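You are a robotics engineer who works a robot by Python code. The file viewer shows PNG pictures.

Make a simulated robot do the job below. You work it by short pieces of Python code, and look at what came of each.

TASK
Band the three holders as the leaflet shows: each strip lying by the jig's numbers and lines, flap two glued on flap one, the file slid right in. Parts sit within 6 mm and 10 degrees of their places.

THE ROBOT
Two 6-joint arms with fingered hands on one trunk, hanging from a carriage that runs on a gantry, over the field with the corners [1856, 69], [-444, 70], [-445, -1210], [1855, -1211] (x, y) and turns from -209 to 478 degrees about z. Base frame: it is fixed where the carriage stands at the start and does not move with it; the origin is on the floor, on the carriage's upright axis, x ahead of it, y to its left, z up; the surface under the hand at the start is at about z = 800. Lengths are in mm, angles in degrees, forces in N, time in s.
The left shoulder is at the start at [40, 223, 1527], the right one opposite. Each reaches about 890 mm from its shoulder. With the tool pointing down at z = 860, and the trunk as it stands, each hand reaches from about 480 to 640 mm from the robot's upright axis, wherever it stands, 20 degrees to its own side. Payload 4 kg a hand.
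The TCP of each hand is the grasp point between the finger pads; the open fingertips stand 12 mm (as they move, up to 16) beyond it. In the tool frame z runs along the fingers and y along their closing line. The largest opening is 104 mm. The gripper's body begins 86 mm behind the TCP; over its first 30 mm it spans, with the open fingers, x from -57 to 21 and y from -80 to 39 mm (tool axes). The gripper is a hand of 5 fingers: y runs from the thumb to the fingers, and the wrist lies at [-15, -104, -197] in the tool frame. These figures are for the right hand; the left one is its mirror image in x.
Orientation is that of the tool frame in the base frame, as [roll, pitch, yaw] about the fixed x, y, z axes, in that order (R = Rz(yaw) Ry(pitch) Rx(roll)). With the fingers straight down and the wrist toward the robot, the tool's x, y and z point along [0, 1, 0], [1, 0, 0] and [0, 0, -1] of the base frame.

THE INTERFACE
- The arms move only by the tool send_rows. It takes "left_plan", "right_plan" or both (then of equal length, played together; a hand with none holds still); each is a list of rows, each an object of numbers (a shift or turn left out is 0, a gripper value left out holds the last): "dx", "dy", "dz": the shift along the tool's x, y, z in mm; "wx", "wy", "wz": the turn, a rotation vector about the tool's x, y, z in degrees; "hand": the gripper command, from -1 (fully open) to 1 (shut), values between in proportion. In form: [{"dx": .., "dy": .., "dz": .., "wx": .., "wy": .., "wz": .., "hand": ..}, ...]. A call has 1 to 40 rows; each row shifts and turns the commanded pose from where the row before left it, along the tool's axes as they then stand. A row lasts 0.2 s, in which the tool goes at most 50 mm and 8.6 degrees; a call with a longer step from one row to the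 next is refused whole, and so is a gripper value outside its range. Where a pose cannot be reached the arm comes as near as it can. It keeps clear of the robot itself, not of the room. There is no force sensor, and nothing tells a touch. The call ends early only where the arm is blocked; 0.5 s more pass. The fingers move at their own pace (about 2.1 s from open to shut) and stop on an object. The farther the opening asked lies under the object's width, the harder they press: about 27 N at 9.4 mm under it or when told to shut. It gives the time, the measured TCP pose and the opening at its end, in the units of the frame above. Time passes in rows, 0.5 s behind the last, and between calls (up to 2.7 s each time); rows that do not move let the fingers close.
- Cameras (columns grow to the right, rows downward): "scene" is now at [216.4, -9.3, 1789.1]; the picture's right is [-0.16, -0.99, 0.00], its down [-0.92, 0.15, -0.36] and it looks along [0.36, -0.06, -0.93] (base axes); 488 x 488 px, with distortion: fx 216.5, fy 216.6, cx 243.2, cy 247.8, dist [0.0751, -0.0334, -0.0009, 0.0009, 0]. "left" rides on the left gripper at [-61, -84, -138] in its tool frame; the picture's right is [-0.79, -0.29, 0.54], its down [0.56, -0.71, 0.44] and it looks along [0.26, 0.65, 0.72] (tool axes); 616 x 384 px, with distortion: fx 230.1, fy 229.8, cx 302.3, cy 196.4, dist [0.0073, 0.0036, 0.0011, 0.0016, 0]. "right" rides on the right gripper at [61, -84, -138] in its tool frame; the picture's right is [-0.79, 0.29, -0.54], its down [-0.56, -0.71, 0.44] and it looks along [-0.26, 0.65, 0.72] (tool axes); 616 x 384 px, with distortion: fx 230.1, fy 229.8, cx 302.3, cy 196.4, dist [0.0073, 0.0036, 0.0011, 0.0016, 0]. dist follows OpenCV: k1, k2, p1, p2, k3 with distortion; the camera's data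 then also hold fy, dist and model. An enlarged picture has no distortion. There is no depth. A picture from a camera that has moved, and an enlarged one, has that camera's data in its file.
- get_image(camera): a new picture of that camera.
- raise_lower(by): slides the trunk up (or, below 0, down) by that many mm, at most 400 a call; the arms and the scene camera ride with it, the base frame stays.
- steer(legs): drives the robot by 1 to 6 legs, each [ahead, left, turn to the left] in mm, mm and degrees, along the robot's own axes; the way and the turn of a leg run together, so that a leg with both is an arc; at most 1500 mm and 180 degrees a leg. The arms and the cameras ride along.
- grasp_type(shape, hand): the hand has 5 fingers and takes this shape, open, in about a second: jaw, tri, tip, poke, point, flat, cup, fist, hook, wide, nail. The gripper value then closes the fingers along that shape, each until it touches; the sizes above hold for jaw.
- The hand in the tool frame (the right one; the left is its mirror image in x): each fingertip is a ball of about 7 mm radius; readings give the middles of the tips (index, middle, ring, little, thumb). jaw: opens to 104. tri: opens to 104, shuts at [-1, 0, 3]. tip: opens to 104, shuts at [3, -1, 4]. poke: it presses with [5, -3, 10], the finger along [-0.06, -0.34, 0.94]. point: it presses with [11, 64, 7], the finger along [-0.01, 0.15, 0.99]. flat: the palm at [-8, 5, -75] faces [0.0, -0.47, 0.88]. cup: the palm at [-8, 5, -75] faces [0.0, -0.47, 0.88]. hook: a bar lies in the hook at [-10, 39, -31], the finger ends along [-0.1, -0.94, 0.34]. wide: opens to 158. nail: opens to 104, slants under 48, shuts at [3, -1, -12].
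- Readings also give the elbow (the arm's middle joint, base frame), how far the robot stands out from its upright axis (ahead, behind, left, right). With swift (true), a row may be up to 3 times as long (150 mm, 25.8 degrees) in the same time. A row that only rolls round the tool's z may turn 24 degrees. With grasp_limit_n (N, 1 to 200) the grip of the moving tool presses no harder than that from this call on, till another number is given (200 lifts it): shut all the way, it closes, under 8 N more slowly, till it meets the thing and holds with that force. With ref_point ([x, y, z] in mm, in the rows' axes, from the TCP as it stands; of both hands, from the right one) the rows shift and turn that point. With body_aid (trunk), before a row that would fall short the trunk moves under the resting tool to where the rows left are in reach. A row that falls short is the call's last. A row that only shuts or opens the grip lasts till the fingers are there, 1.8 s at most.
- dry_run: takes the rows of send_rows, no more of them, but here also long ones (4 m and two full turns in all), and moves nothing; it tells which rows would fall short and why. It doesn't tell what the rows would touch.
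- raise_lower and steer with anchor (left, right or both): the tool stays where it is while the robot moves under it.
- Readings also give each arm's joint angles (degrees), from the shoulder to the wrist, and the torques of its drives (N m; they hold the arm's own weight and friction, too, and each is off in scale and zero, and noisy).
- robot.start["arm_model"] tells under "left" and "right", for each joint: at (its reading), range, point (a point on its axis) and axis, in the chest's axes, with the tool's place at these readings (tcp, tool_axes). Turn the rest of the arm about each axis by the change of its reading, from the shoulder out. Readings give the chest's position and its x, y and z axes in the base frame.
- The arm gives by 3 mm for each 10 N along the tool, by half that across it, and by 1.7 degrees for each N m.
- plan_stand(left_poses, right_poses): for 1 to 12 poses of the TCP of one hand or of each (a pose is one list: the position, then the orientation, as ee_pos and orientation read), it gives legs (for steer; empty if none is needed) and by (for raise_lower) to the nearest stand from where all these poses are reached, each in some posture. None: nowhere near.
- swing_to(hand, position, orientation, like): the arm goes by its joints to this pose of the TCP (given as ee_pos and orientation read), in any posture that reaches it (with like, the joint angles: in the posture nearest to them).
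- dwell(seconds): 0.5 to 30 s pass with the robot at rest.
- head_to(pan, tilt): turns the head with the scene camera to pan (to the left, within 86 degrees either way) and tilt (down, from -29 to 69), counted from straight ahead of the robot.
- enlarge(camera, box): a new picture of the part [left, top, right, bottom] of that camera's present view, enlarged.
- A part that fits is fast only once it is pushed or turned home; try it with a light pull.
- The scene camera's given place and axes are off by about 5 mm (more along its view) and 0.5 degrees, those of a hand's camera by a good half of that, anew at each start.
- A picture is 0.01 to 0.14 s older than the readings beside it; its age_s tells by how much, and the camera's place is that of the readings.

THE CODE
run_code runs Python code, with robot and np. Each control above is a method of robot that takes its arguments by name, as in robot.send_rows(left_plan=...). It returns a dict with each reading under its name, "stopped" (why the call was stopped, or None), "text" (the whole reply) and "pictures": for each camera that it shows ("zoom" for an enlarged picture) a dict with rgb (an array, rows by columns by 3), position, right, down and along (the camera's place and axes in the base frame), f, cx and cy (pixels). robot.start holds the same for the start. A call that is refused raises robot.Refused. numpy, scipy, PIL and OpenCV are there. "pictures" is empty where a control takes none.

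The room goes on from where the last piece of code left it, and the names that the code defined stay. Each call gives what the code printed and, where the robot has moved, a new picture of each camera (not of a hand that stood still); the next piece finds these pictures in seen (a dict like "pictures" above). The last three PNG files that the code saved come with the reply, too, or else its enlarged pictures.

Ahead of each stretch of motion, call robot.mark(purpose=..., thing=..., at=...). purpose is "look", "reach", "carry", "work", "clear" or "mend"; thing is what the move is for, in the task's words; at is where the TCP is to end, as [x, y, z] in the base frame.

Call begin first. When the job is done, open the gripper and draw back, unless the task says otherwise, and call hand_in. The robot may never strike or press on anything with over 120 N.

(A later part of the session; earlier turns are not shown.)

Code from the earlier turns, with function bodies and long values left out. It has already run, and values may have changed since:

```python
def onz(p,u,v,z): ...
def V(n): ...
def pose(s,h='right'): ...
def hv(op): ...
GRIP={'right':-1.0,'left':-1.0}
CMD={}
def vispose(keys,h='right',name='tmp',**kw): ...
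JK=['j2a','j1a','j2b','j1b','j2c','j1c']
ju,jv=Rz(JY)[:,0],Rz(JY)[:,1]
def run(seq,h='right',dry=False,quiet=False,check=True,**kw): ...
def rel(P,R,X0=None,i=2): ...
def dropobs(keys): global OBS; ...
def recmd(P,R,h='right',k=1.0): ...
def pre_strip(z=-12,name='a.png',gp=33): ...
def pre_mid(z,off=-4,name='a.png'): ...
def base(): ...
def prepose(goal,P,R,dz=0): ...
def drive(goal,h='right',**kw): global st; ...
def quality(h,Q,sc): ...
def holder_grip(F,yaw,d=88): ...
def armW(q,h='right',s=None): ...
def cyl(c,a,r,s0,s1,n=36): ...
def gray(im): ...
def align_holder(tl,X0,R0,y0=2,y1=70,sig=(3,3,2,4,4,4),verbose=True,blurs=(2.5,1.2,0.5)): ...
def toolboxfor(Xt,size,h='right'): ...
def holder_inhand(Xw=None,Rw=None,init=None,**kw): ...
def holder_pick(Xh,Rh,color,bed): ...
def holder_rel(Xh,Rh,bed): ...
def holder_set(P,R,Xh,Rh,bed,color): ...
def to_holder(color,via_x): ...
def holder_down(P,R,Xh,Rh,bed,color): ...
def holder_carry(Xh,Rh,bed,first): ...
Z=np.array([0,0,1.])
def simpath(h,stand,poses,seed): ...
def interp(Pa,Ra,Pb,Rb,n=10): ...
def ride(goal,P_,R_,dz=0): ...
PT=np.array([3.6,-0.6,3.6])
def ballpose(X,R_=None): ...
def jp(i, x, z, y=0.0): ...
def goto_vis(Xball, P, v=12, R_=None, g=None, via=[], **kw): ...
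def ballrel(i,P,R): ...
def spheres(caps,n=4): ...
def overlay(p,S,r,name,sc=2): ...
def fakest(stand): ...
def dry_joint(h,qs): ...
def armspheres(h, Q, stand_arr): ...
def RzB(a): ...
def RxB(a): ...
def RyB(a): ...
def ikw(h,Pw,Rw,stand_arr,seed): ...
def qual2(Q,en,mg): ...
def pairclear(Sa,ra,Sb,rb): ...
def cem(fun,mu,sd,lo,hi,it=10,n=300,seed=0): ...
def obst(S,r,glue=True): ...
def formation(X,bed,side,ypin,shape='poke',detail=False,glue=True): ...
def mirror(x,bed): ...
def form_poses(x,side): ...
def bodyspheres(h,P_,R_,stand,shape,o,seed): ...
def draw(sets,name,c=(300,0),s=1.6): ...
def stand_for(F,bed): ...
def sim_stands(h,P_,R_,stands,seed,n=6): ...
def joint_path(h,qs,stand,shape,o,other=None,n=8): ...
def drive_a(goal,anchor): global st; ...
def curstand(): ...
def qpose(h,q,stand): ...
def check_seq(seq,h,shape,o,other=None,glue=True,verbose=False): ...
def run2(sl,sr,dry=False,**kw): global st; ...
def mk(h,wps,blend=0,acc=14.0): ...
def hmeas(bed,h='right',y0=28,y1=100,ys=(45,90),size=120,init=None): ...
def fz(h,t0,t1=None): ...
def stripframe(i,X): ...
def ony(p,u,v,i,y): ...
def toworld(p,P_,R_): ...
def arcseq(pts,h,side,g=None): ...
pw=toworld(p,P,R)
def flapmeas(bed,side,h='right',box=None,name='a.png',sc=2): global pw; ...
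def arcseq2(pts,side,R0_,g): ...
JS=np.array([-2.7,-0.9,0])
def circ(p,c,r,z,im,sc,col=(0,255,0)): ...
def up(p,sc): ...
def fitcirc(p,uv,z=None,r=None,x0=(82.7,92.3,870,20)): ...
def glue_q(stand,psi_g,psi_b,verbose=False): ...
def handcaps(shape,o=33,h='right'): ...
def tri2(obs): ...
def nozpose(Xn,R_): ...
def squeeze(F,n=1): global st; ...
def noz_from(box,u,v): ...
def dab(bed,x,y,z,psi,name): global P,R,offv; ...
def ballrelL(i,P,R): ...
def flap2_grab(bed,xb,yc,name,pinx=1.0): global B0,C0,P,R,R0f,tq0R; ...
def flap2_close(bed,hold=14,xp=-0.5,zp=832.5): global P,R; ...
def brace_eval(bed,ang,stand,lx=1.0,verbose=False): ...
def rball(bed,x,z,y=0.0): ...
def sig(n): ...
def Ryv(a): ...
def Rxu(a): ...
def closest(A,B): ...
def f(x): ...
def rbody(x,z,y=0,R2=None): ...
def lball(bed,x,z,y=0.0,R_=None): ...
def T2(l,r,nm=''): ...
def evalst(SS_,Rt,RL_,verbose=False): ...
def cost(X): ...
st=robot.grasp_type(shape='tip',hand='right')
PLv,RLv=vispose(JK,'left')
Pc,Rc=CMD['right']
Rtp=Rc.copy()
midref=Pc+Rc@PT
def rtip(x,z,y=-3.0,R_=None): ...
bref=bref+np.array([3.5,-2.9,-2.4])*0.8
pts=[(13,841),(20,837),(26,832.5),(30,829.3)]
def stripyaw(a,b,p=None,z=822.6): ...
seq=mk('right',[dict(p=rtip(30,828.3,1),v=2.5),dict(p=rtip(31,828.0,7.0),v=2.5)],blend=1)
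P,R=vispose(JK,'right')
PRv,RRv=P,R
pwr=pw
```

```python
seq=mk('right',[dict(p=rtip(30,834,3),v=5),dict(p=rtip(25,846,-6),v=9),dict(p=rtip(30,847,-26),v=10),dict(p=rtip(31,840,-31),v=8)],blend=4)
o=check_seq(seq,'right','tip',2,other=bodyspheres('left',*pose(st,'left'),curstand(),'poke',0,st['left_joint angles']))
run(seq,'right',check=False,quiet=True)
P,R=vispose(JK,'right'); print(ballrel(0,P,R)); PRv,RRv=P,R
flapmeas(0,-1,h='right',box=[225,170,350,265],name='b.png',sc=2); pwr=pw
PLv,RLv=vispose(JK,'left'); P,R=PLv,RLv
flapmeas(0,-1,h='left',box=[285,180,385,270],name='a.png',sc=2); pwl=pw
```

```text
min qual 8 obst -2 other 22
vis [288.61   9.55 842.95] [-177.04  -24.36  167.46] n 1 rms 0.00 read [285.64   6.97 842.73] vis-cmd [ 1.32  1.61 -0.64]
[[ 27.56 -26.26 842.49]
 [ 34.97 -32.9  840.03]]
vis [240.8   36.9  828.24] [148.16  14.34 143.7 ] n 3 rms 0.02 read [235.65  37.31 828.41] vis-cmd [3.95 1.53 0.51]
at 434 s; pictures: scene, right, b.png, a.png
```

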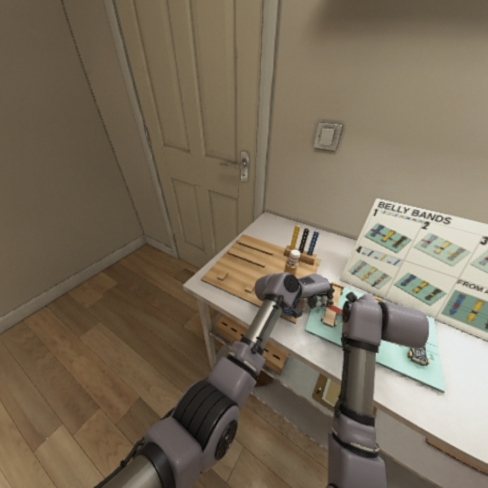

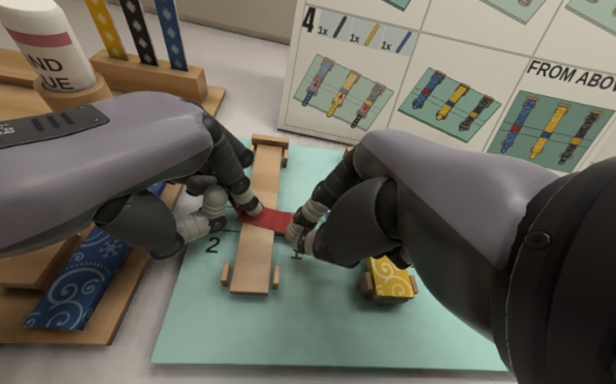

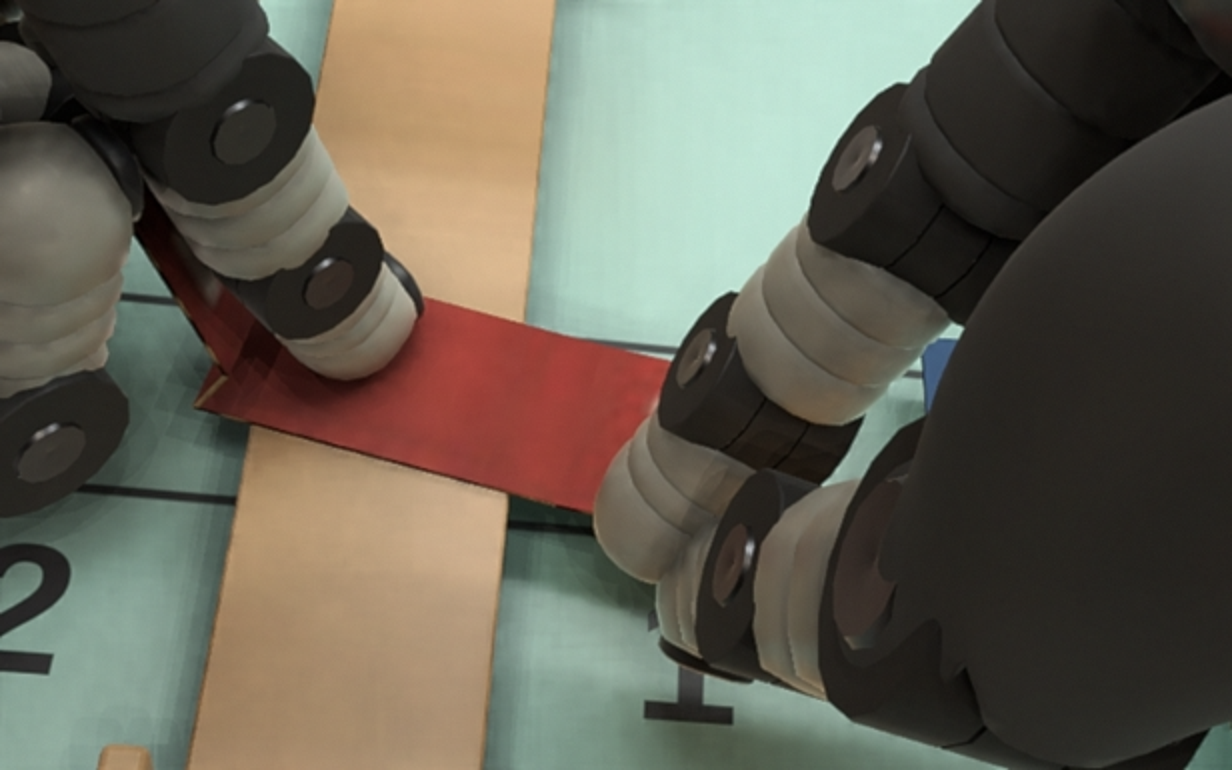

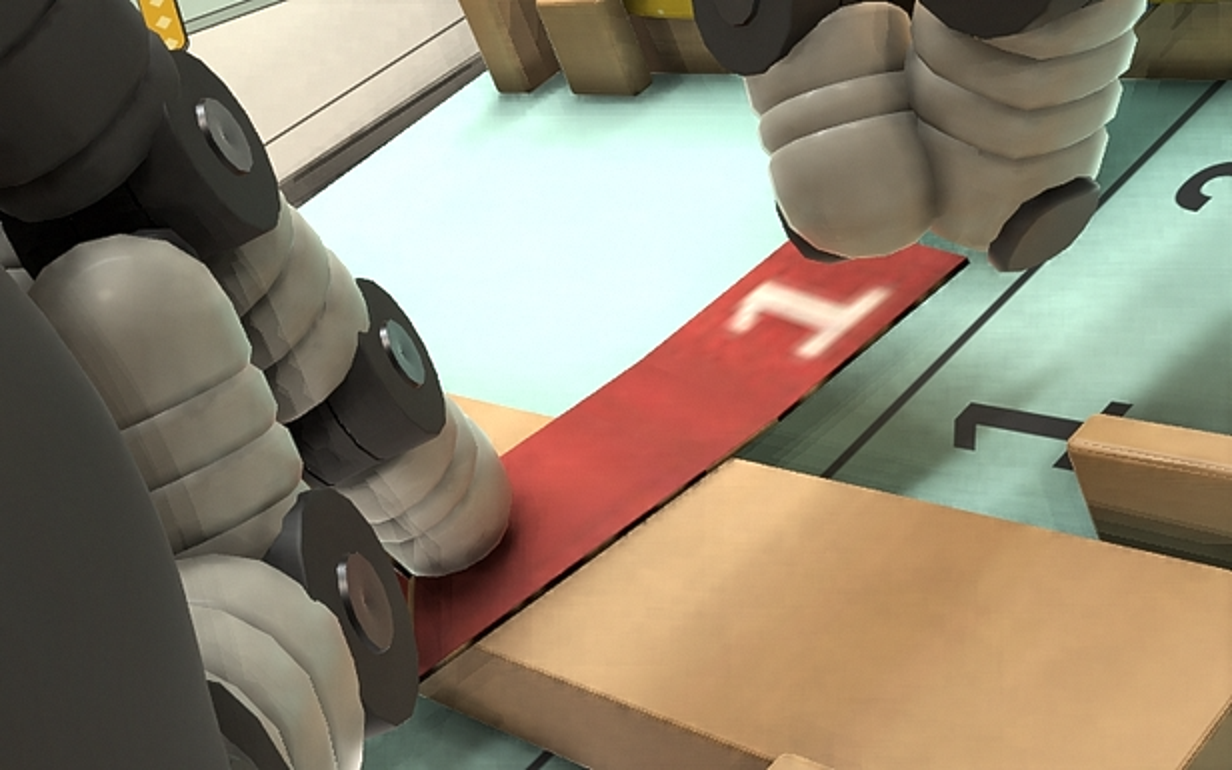

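```python
def worst(h,P_,R_,shape,o,n=3,excl=20):
    S,r,q,ql=bodyspheres(h,P_,R_,curstand(),shape,o,st[h+'_joint angles']); d=obst(S[None],r)[0]
    d=np.where(np.linalg.norm(S-P_,axis=1)>excl,d,99)
    return round(ql),[(round(d[i]),stripframe(0,S[i]-JS).round().tolist(),r[i]) for i in np.argsort(d)[:n]]
print(worst('right',CMD['right'][0],Rtp,'tip',2))
for dy in (0,-5):
    Rn=Ryv(dy)@Rtp
    print(dy,worst('right',rtip(36,823,-22,Rn),Rn,'tip',2))
stripyaw((195,406),(508,493))
print(stripframe(0,onz(pwl,968/2,262/2,824.5)),stripframe(0,onz(pwl,779/2,419/2,823)))
```

```text
(8, [(20, [38.0, -13.0, 858.0], np.float64(10.0)), (22, [38.0, -13.0, 858.0], np.float64(7.5)), (24, [102.0, -25.0, 867.0], np.float64(11.0))])
0 (11, [(7, [107.0, -16.0, 850.0], np.float64(11.0)), (7, [43.0, -4.0, 841.0], np.float64(10.0)), (8, [107.0, -16.0, 850.0], np.float64(10.0))])
-5 (8, [(8, [42.0, -4.0, 842.0], np.float64(10.0)), (10, [42.0, -4.0, 842.0], np.float64(7.5)), (13, [40.0, -43.0, 852.0], np.float64(13.0))])
[-19.8  -7.9 822.6] [ 14.2 -14.9 822.6] yaw -11.7
[ 41.99 -20.56 824.5 ] [ 18.63 -16.24 823.  ]
at 434 s; pictures: none, as the robot has not moved
```

```python
robot.mark(purpose='mend',thing='red strip',at=[float(v) for v in rtip(39,822,-22).round()])
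seq=mk('right',[dict(p=rtip(39,822,-35),v=8),dict(p=rtip(39.4,821.6,-22),v=2.5)],blend=2)
run(seq,'right',check=False,quiet=True)
P,R=vispose(JK,'right'); print(ballrel(0,P,R)); PRv,RRv=P,R
flapmeas(0,-1,h='right',box=[215,185,340,280],name='b.png',sc=2); pwr=pw
P,R=PLv,RLv
flapmeas(0,-1,h='left',box=[285,180,385,270],name='a.png',sc=2); pwl=pw
```

```text
vis [296.41  18.9  823.66] [-177.12  -24.28  167.44] n 1 rms 0.00 read [293.56  17.71 824.12] vis-cmd [ 1.61  1.21 -1.52]
[[ 36.6  -17.   824.74]
 [ 43.63 -24.33 820.75]]
at 438 s; pictures: scene, right, b.png, a.png
```

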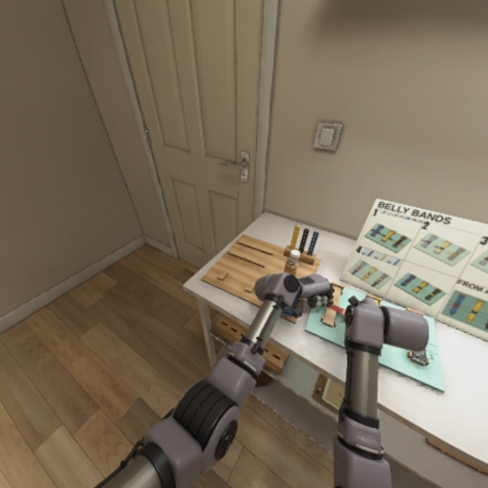

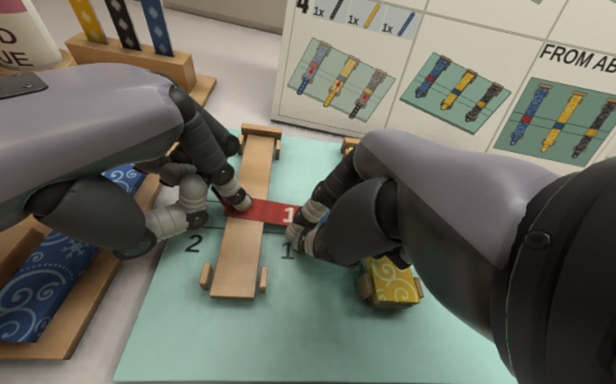

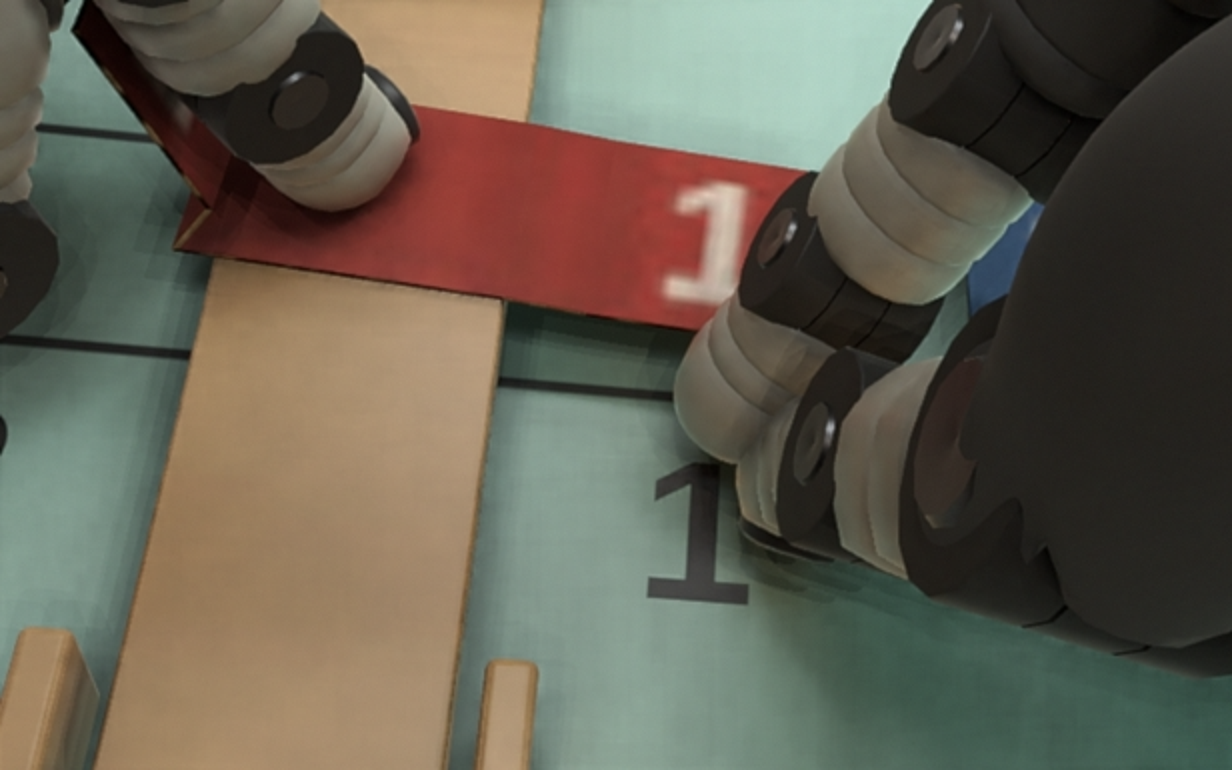

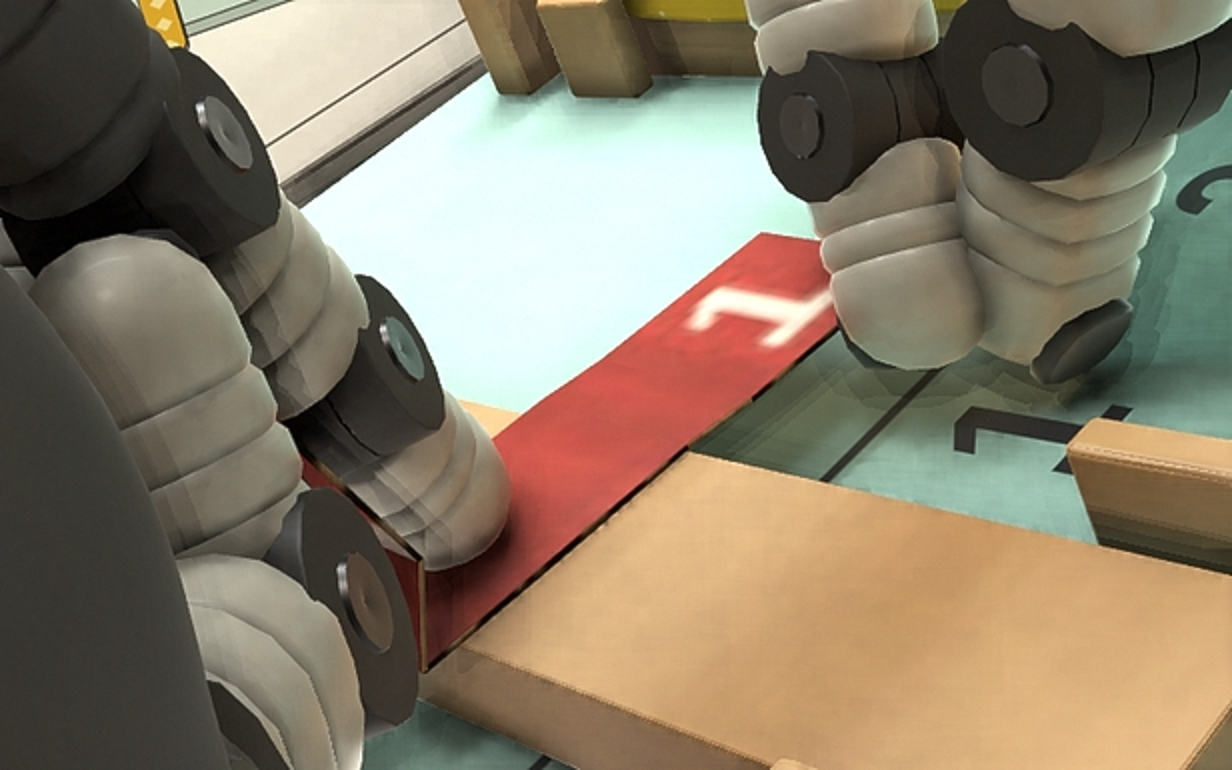

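```python
stripyaw((174,248),(504,299))
stripyaw((417,105),(528,123))
print(stripframe(0,onz(pwl,762/2,233/2,824.5)),stripframe(0,onz(pwl,426/2,672/2,822.6)),stripframe(0,onz(pwl,752/2,400/2,823)))
# lines on the plate
print([stripframe(0,onz(pwr,u/2,v/2,813)).round(1) for u,v in [(40,128),(150,138),(5,341),(188,353),(502,383),(670,396)]])
```

```text
[-17.8  -7.3 822.6] [ 13.8  -9.5 822.6] yaw -4.0
[  2.4  12.3 822.6] [ 13.8  11.5 822.6] yaw -4.0
[ 43.18   4.88 824.5 ] [-18.17  -8.03 822.6 ] [ 20.33 -11.76 823.  ]
[array([-36.4,  11.2, 813. ]), array([-25.3,  11.3, 813. ]), array([-33.3, -13.8, 813. ]), array([-16.2, -13.3, 813. ]), array([ 14.3, -13.6, 813. ]), array([ 31.1, -13.4, 813. ])]
at 438 s; pictures: none, as the robot has not moved
```

```python
PL0=CMD['left'][0]
sr=mk('right',[dict(p=rtip(39.4,821.6,-20),v=1.2)]); sl=mk('left',[dict(p=PL0-jv*2.2,v=1.2)])
run2(sl,sr)
tq0R=None
sr=mk('right',[dict(p=rtip(39,823,-25),v=5),dict(p=rtip(34,840,-22),v=10),dict(p=rtip(10,838,-1),v=12),dict(p=rtip(8,833,0),v=5)],blend=4)
o=check_seq(sr,'right','tip',2,other=bodyspheres('left',*pose(st,'left'),curstand(),'poke',0,st['left_joint angles']))
run(sr,'right',check=False,quiet=True); tq0R=list(st['right_joint torques'])
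P,R=vispose(JK,'right'); print(ballrel(0,P,R)); PRv,RRv=P,R
flapmeas(0,-1,h='right',box=[235,195,360,290],name='b.png',sc=2); pwr=pw
PLv,RLv=vispose(JK,'left'); P,R=PLv,RLv; print('left ball',stripframe(0,PLv+RLv@np.array(st['left_fingertips'][0])))
flapmeas(0,-1,h='left',box=[285,180,385,270],name='a.png',sc=2); pwl=pw
```

```text
left [236.1, 33.9, 829.3] meas-cmd [-1.   0.7  1.6] open 0.0 tq [20.85, -3.77, 0.1, 6.62, -0.05, 0.12, -0.12]
right [294.2, 20.7, 823.8] meas-cmd [-0.4  1.  -1.4] open 0.1 tq [15.66, -2.65, 0.2, 5.19, -0.83, 0.4, 0.09]
min qual 10 obst -6 other 2
vis [263.55  39.11 836.83] [-177.17  -24.38  167.5 ] n 2 rms 0.01 read [260.37  38.21 834.79] vis-cmd [2.1  2.49 0.25]
[[  5.87   7.95 834.97]
 [ 12.75  -1.17 834.05]]
vis [239.89  34.97 827.81] [148.17  14.3  143.72] n 1 rms 0.00 read [234.85  36.02 827.64] vis-cmd [2.83 1.79 0.08]
left ball [ -4.78   0.48 826.93]
at 445 s; pictures: scene, right, b.png, a.png
```

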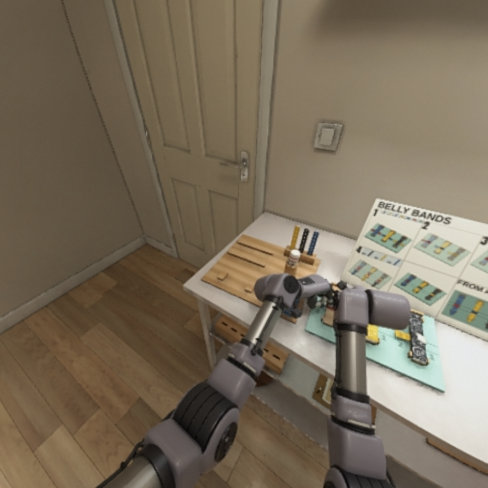

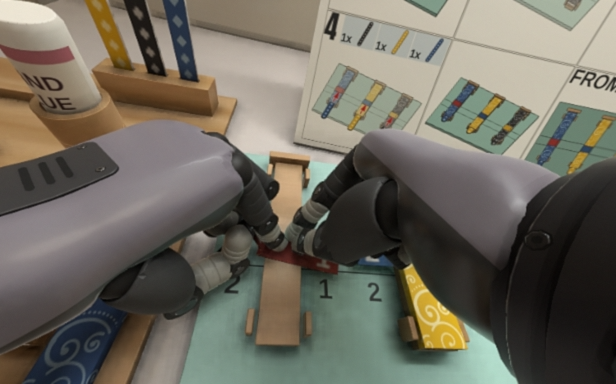

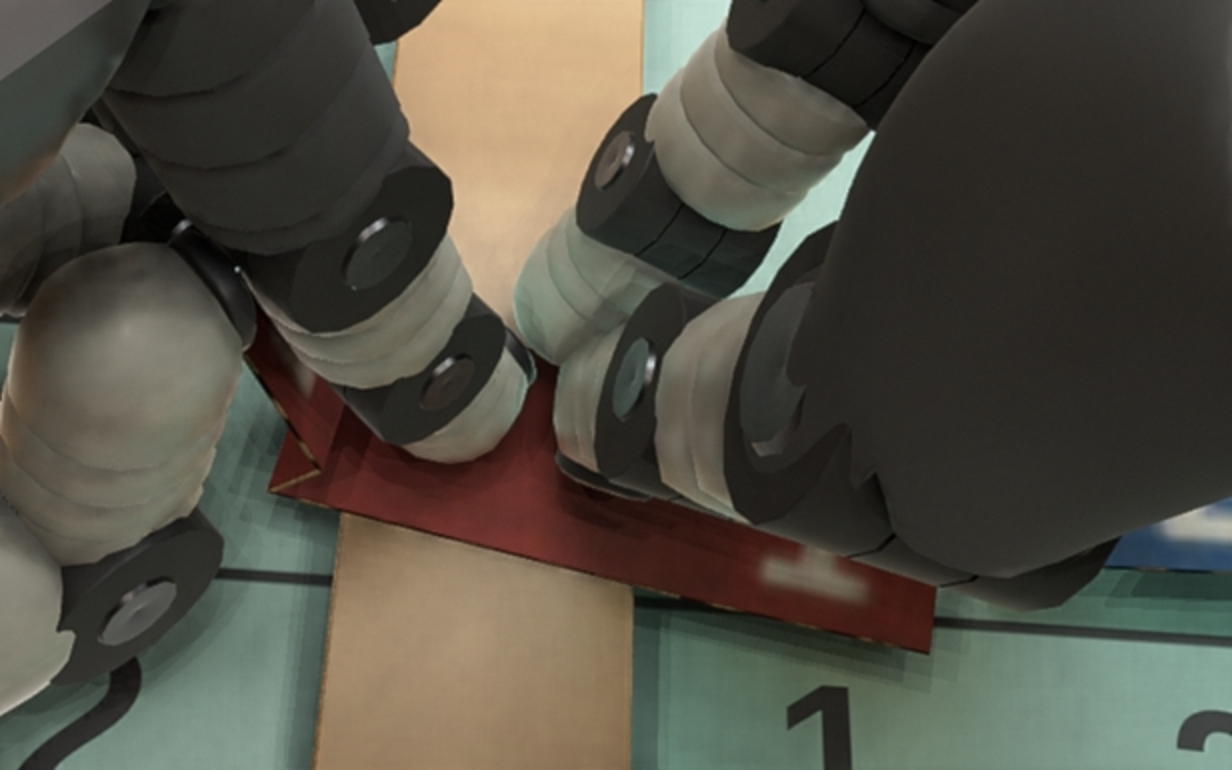

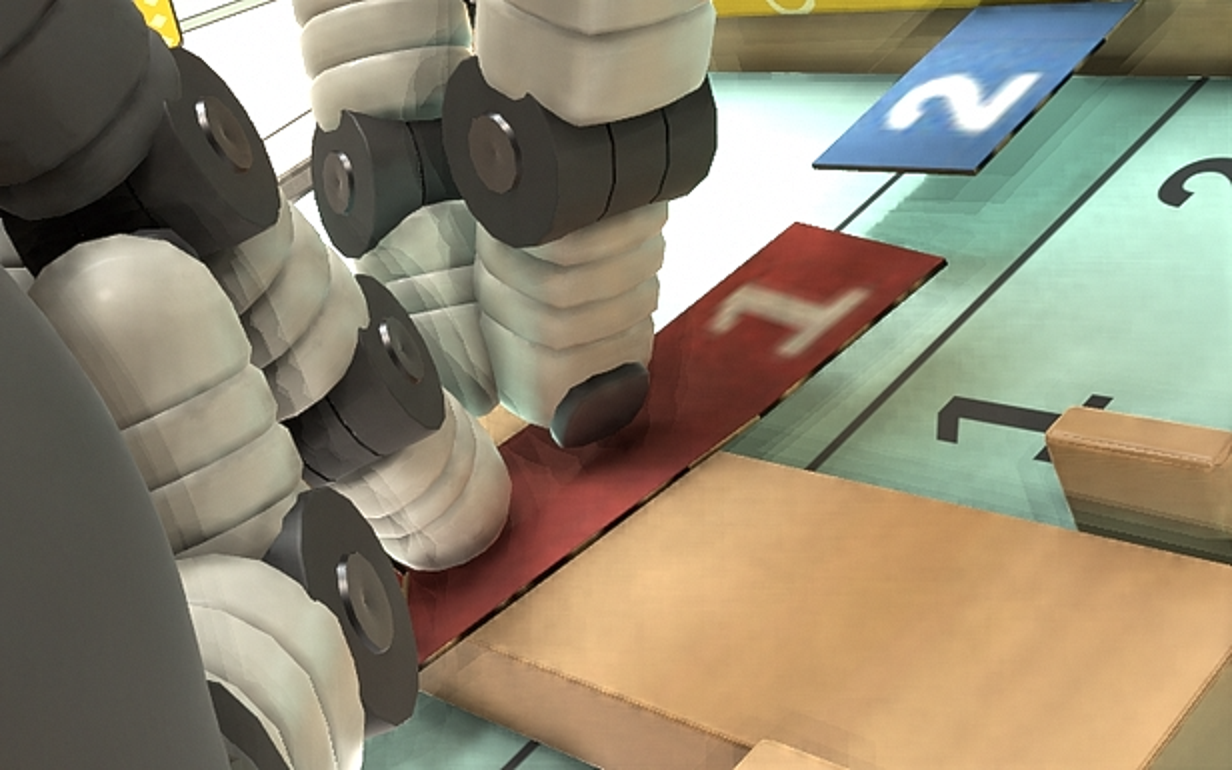

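```python
Pc=CMD['right'][0]
robot.mark(purpose='mend',thing='flap two of the red strip',at=[float(v) for v in (CMD['left'][0]-ju*22).round()])
run(mk('right',[dict(p=Pc-jv*5.5-Z*2,v=3),dict(p=Pc-jv*5.5-Z*8.0,v=3)],blend=1),'right',check=False,quiet=True)
print('pin',fz('right',tq0R)[1])
PL0=CMD['left'][0]
seq=mk('left',[dict(p=PL0+Z*5.5-ju*2,v=3),dict(p=PL0+Z*5.5-ju*12+jv*1.5,v=4),dict(p=PL0+Z*3.0-ju*21+jv*2.5,v=4)],blend=2)
run(seq,'left',check=False,quiet=True)
print('pin',fz('right',tq0R)[1])
P,R=vispose(JK,'right'); print(ballrel(0,P,R)); PRv,RRv=P,R
flapmeas(0,-1,h='right',box=[205,195,350,300],name='b.png',sc=2); pwr=pw
PLv,RLv=vispose(JK,'left'); P,R=PLv,RLv; print('left ball',stripframe(0,PLv+RLv@np.array(st['left_fingertips'][0])))
flapmeas(0,-1,h='left',box=[280,180,390,280],name='a.png',sc=2); pwl=pw
```

```text
pin [ 9.3  2.3  nan 10.3  nan  8.6  nan]
pin [10.2 -7.1  nan  8.   nan  8.2  nan]
vis [264.83  33.74 835.25] [-177.2   -24.61  166.98] n 3 rms 0.22 read [261.38  32.49 833.16] vis-cmd [2.85 2.6  6.67]
[[  7.21   2.41 834.15]
 [ 13.53  -2.7  832.03]]
vis [219.63  33.6  829.71] [148.15  14.2  143.63] n 2 rms 0.00 read [214.45  33.77 829.88] vis-cmd [ 3.72 -0.09 -1.02]
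left ball [-26.7   -0.31 828.87]
at 451 s; pictures: scene, right, left, b.png, a.png
```

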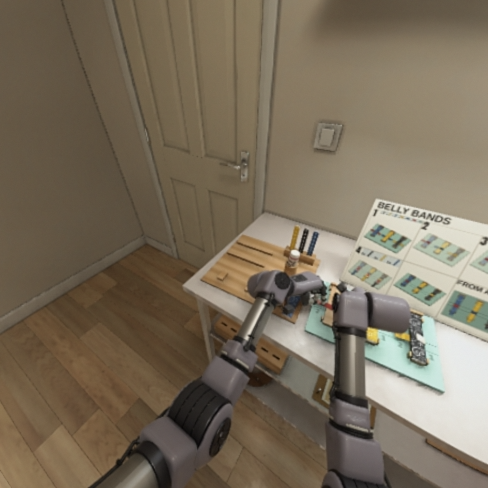

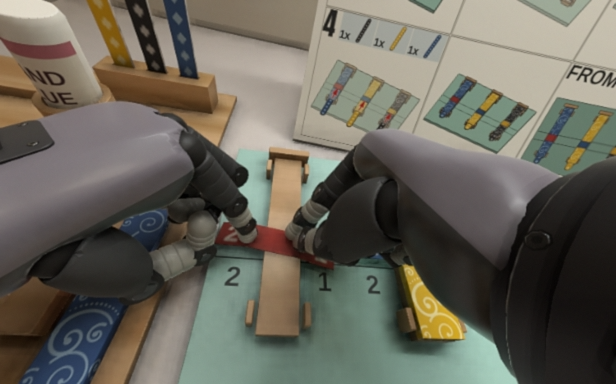

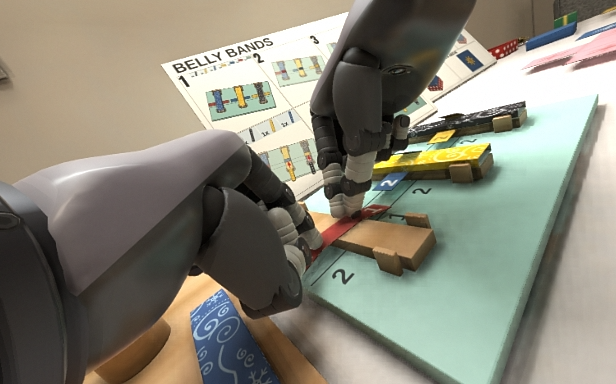

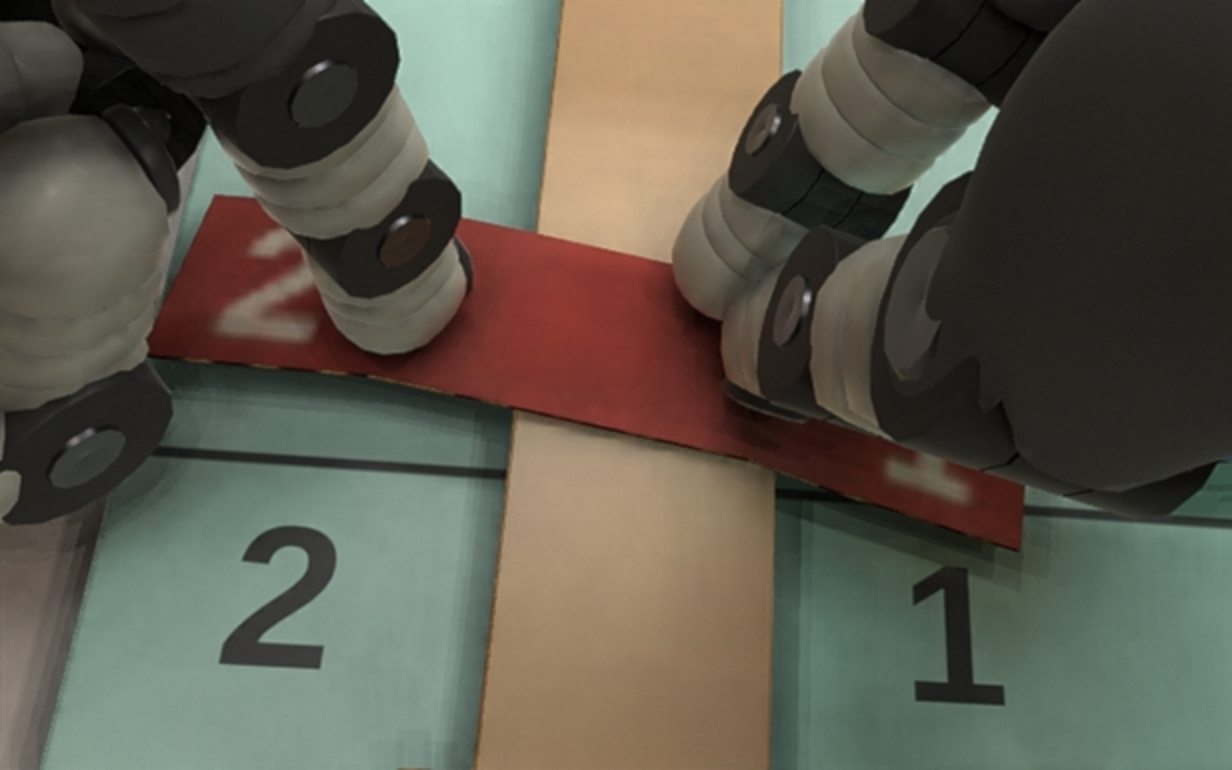

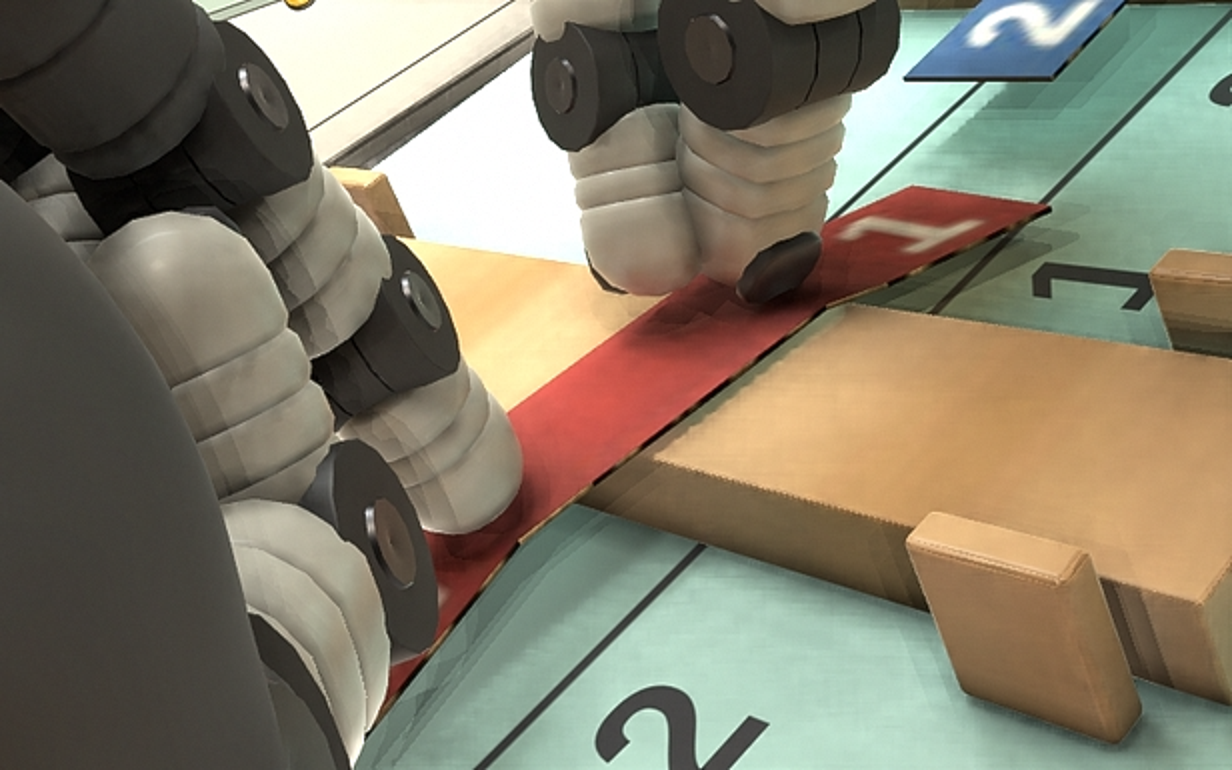

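```python
e=T2((1051,208),(1020,550),'f1 end front')
T2((521,543),(365,375),"B' front")
stripyaw((514,407),(775,468))
print('f2 end',stripframe(0,onz(pwr,214/2,196/2,819)),stripframe(0,onz(pwr,146/2,355/2,819)))
print('A front',stripframe(0,onz(pwl,827/2,308/2,822.8)),"A' front",stripframe(0,onz(pwl,585/2,490/2,822.6)))
print([stripframe(0,onz(pwr,u/2,v/2,813)).round(1) for u,v in [(160,453),(503,473),(780,494),(1200,521)]])
print([stripframe(0,onz(pwr,u/2,v/2,822)).round(1) for u,v in [(490,650),(772,650)]])
```

```text
f1 end front [ 42.2 -19.3 815.3] [0.24, 0.24]
B' front [-29.6  -8.1 822.9] [0.41, 0.41]
[-14.1 -10.1 822.6] [ 14.  -14.9 822.6] yaw -9.8
f2 end [-50.37  14.35 819.  ] [-53.3  -5.5 819. ]
A front [ 10.77 -14.57 822.8 ] A' front [-20.9   -8.95 822.6 ]
[array([-50.8, -13.8, 813. ]), array([-14.7, -13.6, 813. ]), array([ 15.9, -14. , 813. ]), array([ 64.6, -14. , 813. ])]
[array([-13.7, -35. , 822. ]), array([ 14. , -33.6, 822. ])]
at 451 s; pictures: none, as the robot has not moved
```

```python
PL0=CMD['left'][0]; bL=np.array([-26.7,-0.3,828.87])
tq0L=None
def lrel(x,z,y): return PL0+ju*(x-bL[0])+jv*(y-bL[1])+Z*(z-bL[2])
robot.mark(purpose='mend',thing='red strip',at=[float(v) for v in lrel(-5,827,-1).round()])
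run(mk('left',[dict(p=lrel(-24,835,-0.5),v=6),dict(p=lrel(-6,834.5,-1),v=9),dict(p=lrel(-4.5,832,-1),v=4)],blend=2),'left',check=False,quiet=True)
tq0L=list(st['left_joint torques'])
sl=mk('left',[dict(p=lrel(-4.5,825.3,-1),v=3)])
sr=[(CMD['right'][0],Rtp,GRIP['right'])]*2+mk('right',[dict(p=rtip(12,838,-6),v=7),dict(p=rtip(34,836,-32),v=14),dict(p=rtip(38,828,-36),v=8)],blend=4)
run2(sl,sr); print('pin',fz('left',tq0L)[1])
P,R=vispose(JK,'right'); print(ballrel(0,P,R)); PRv,RRv=P,R
flapmeas(0,-1,h='right',box=[185,170,335,280],name='b.png',sc=2); pwr=pw
PLv,RLv=vispose(JK,'left'); P,R=PLv,RLv; print('left ball',stripframe(0,PLv+RLv@np.array(st['left_fingertips'][0])))
flapmeas(0,-1,h='left',box=[280,180,390,280],name='a.png',sc=2); pwl=pw
```

```text
left [238.8, 35.5, 829.8] meas-cmd [0.7 0.4 2.6] open 0.0 tq [19.48, -3.71, 0.05, 6.3, -0.36, 0.1, -0.14]
right [293.1, 5.6, 832.8] meas-cmd [-1.6  2.   1.2] open 0.1 tq [16.47, -3.13, 0.12, 5.07, -0.77, 0.74, 0.08]
pin [3.  9.  nan 4.2 7.6 3.4 nan]
vis [294.68   6.49 830.54] [-176.83  -24.5   167.25] n 1 rms 0.00 read [291.72   5.23 830.88] vis-cmd [-0.05  2.86 -1.05]
[[ 32.95 -27.51 829.15]
 [ 39.37 -37.87 826.47]]
vis [241.81  35.27 828.99] [147.87  14.25 143.61] n 2 rms 0.01 read [237.06  35.26 829.08] vis-cmd [3.73 0.18 1.84]
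left ball [ -5.88  -1.86 826.93]
at 457 s; pictures: scene, right, left, b.png, a.png
```

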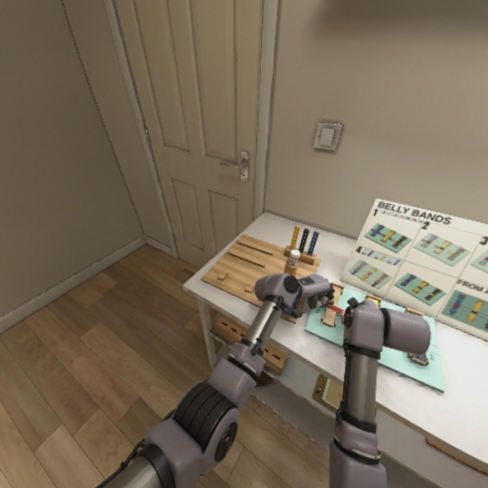

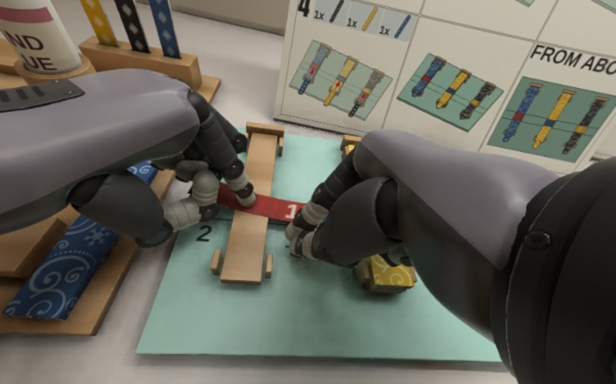

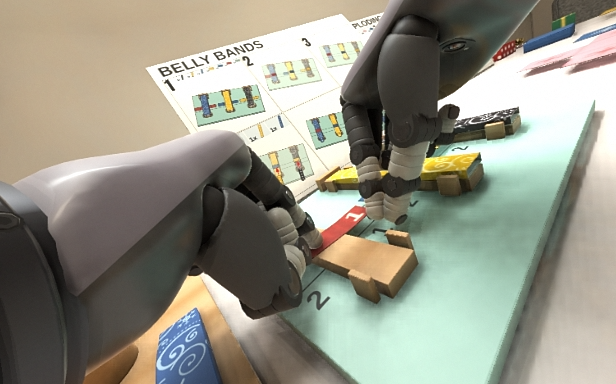

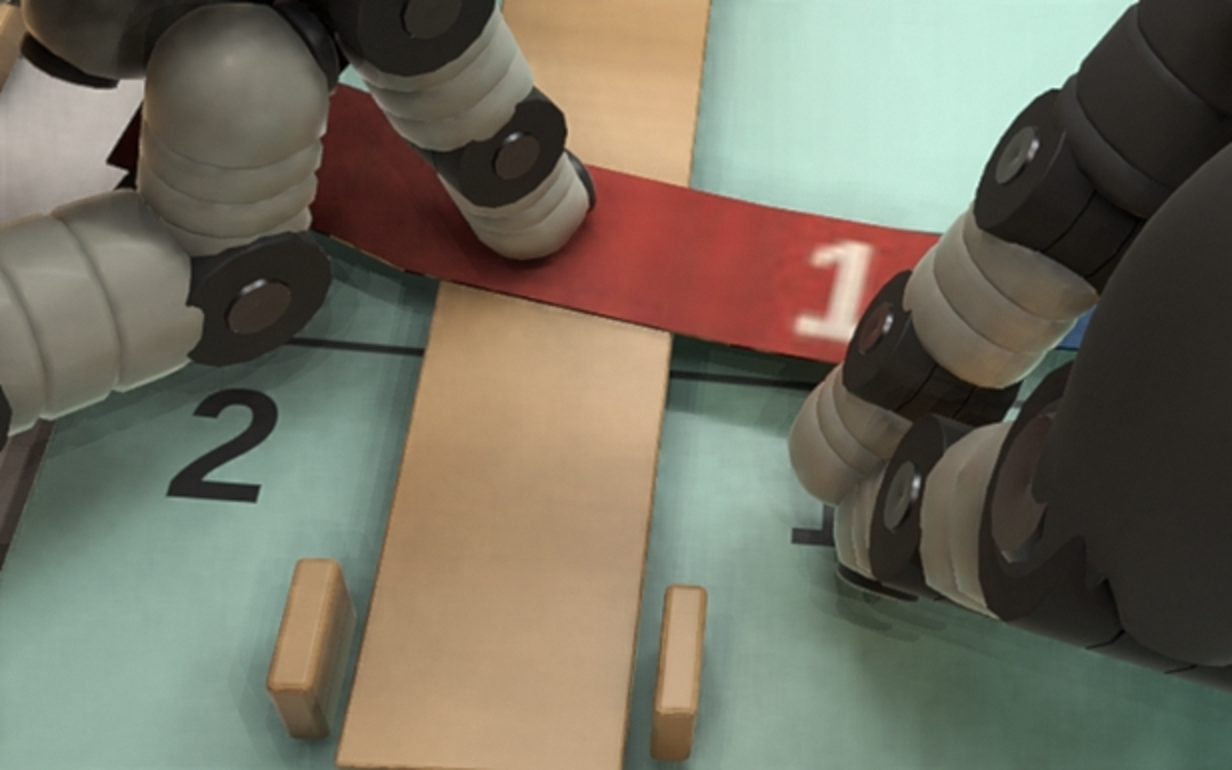

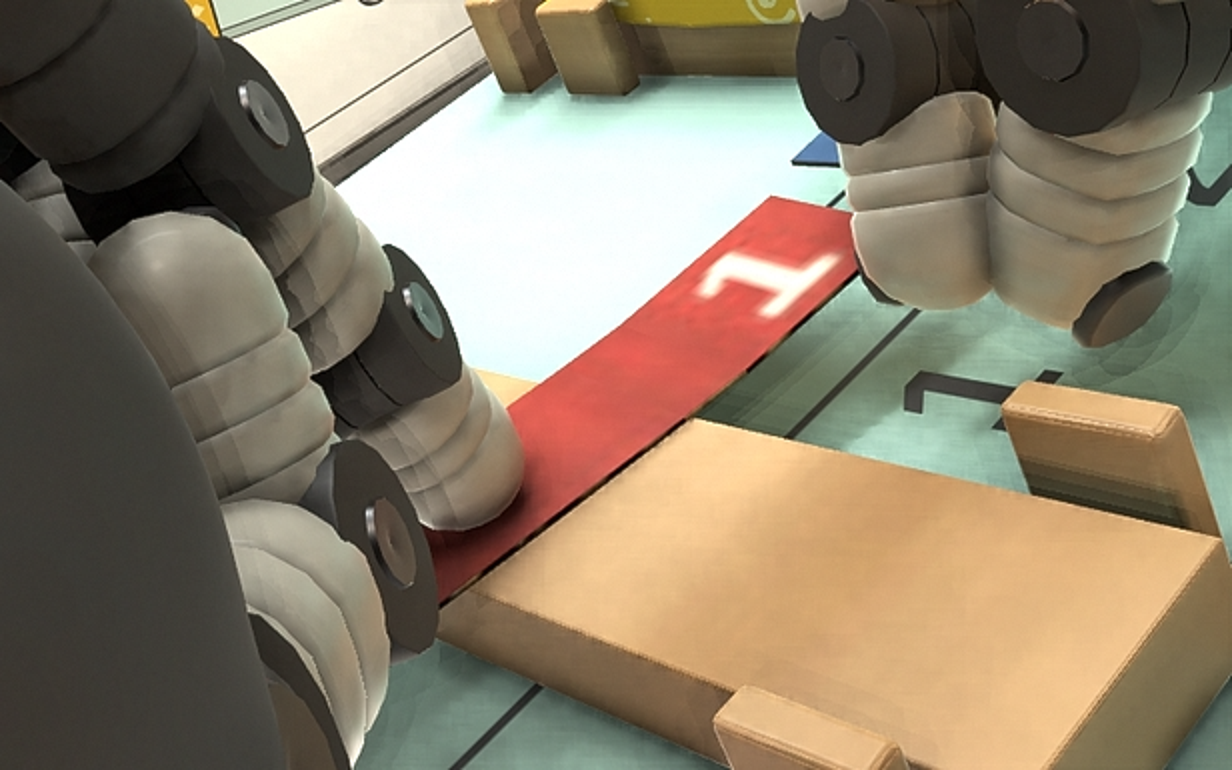

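```python
stripyaw((440,281),(670,330))
print("A' front",stripframe(0,onz(pwr,412/2,273/2,822.6)),'B front',stripframe(0,onz(pwl,748/2,371/2,822.8)),'f1 end rear',stripframe(0,onz(pwl,771/2,196/2,825.5)))
Pc=CMD['right'][0]; bi=ballrel(0,PRv,RRv)[0]
def irel(x,z,y): return Pc+ju*(x-bi[0])+jv*(y-bi[1])+Z*(z-bi[2])
sr=mk('right',[dict(p=irel(35,824.8,-27.5),v=3),dict(p=irel(36.5,824.6,-17.6),v=2)],blend=1)
sl=mk('left',[dict(p=CMD['left'][0]+ju*4.0+Z*0.3,v=0.6)])
print(len(sr),len(sl))
run2(sl,sr); print('pin',fz('left',tq0L)[1])
P,R=vispose(JK,'right'); print(ballrel(0,P,R)); PRv,RRv=P,R
flapmeas(0,-1,h='right',box=[185,170,335,280],name='b.png',sc=2); pwr=pw
PLv,RLv=vispose(JK,'left'); P,R=PLv,RLv; print('left ball',stripframe(0,PLv+RLv@np.array(st['left_fingertips'][0])))
flapmeas(0,-1,h='left',box=[280,180,390,280],name='a.png',sc=2); pwl=pw
```

```text
[-14.1  -9.1 822.6] [ 13.4 -12.9 822.6] yaw -7.9
A' front [-17.44  -8.32 822.6 ] B front [ 21.   -14.39 822.8 ] f1 end rear [ 46.99   2.06 825.5 ]
7 7
left [241.5, 35.9, 833.2] meas-cmd [-0.6  0.4  5.7] open 0.0 tq [16.5, -3.85, 0.14, 4.45, -0.52, -0.39, -0.12]
right [297.4, 15.0, 826.7] meas-cmd [ 0.1  1.2 -0.3] open 0.1 tq [16.77, -3.69, 0.24, 5.9, -0.88, 0.75, 0.14]
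pin [7.3 8.1 nan 8.4 9.  7.9 nan]
vis [298.59  15.69 825.19] [-176.9   -24.45  167.31] n 1 rms 0.00 read [296.25  14.89 825.67] vis-cmd [ 1.26  1.86 -1.85]
[[ 39.27 -20.74 824.35]
 [ 44.88 -30.12 821.47]]
vis [244.71  36.71 830.86] [147.78  14.13 143.6 ] n 2 rms 0.00 read [240.11  37.83 830.65] vis-cmd [2.65 1.24 3.4 ]
left ball [ -6.96  -5.58 828.84]
at 463 s; pictures: scene, right, b.png, a.png
```

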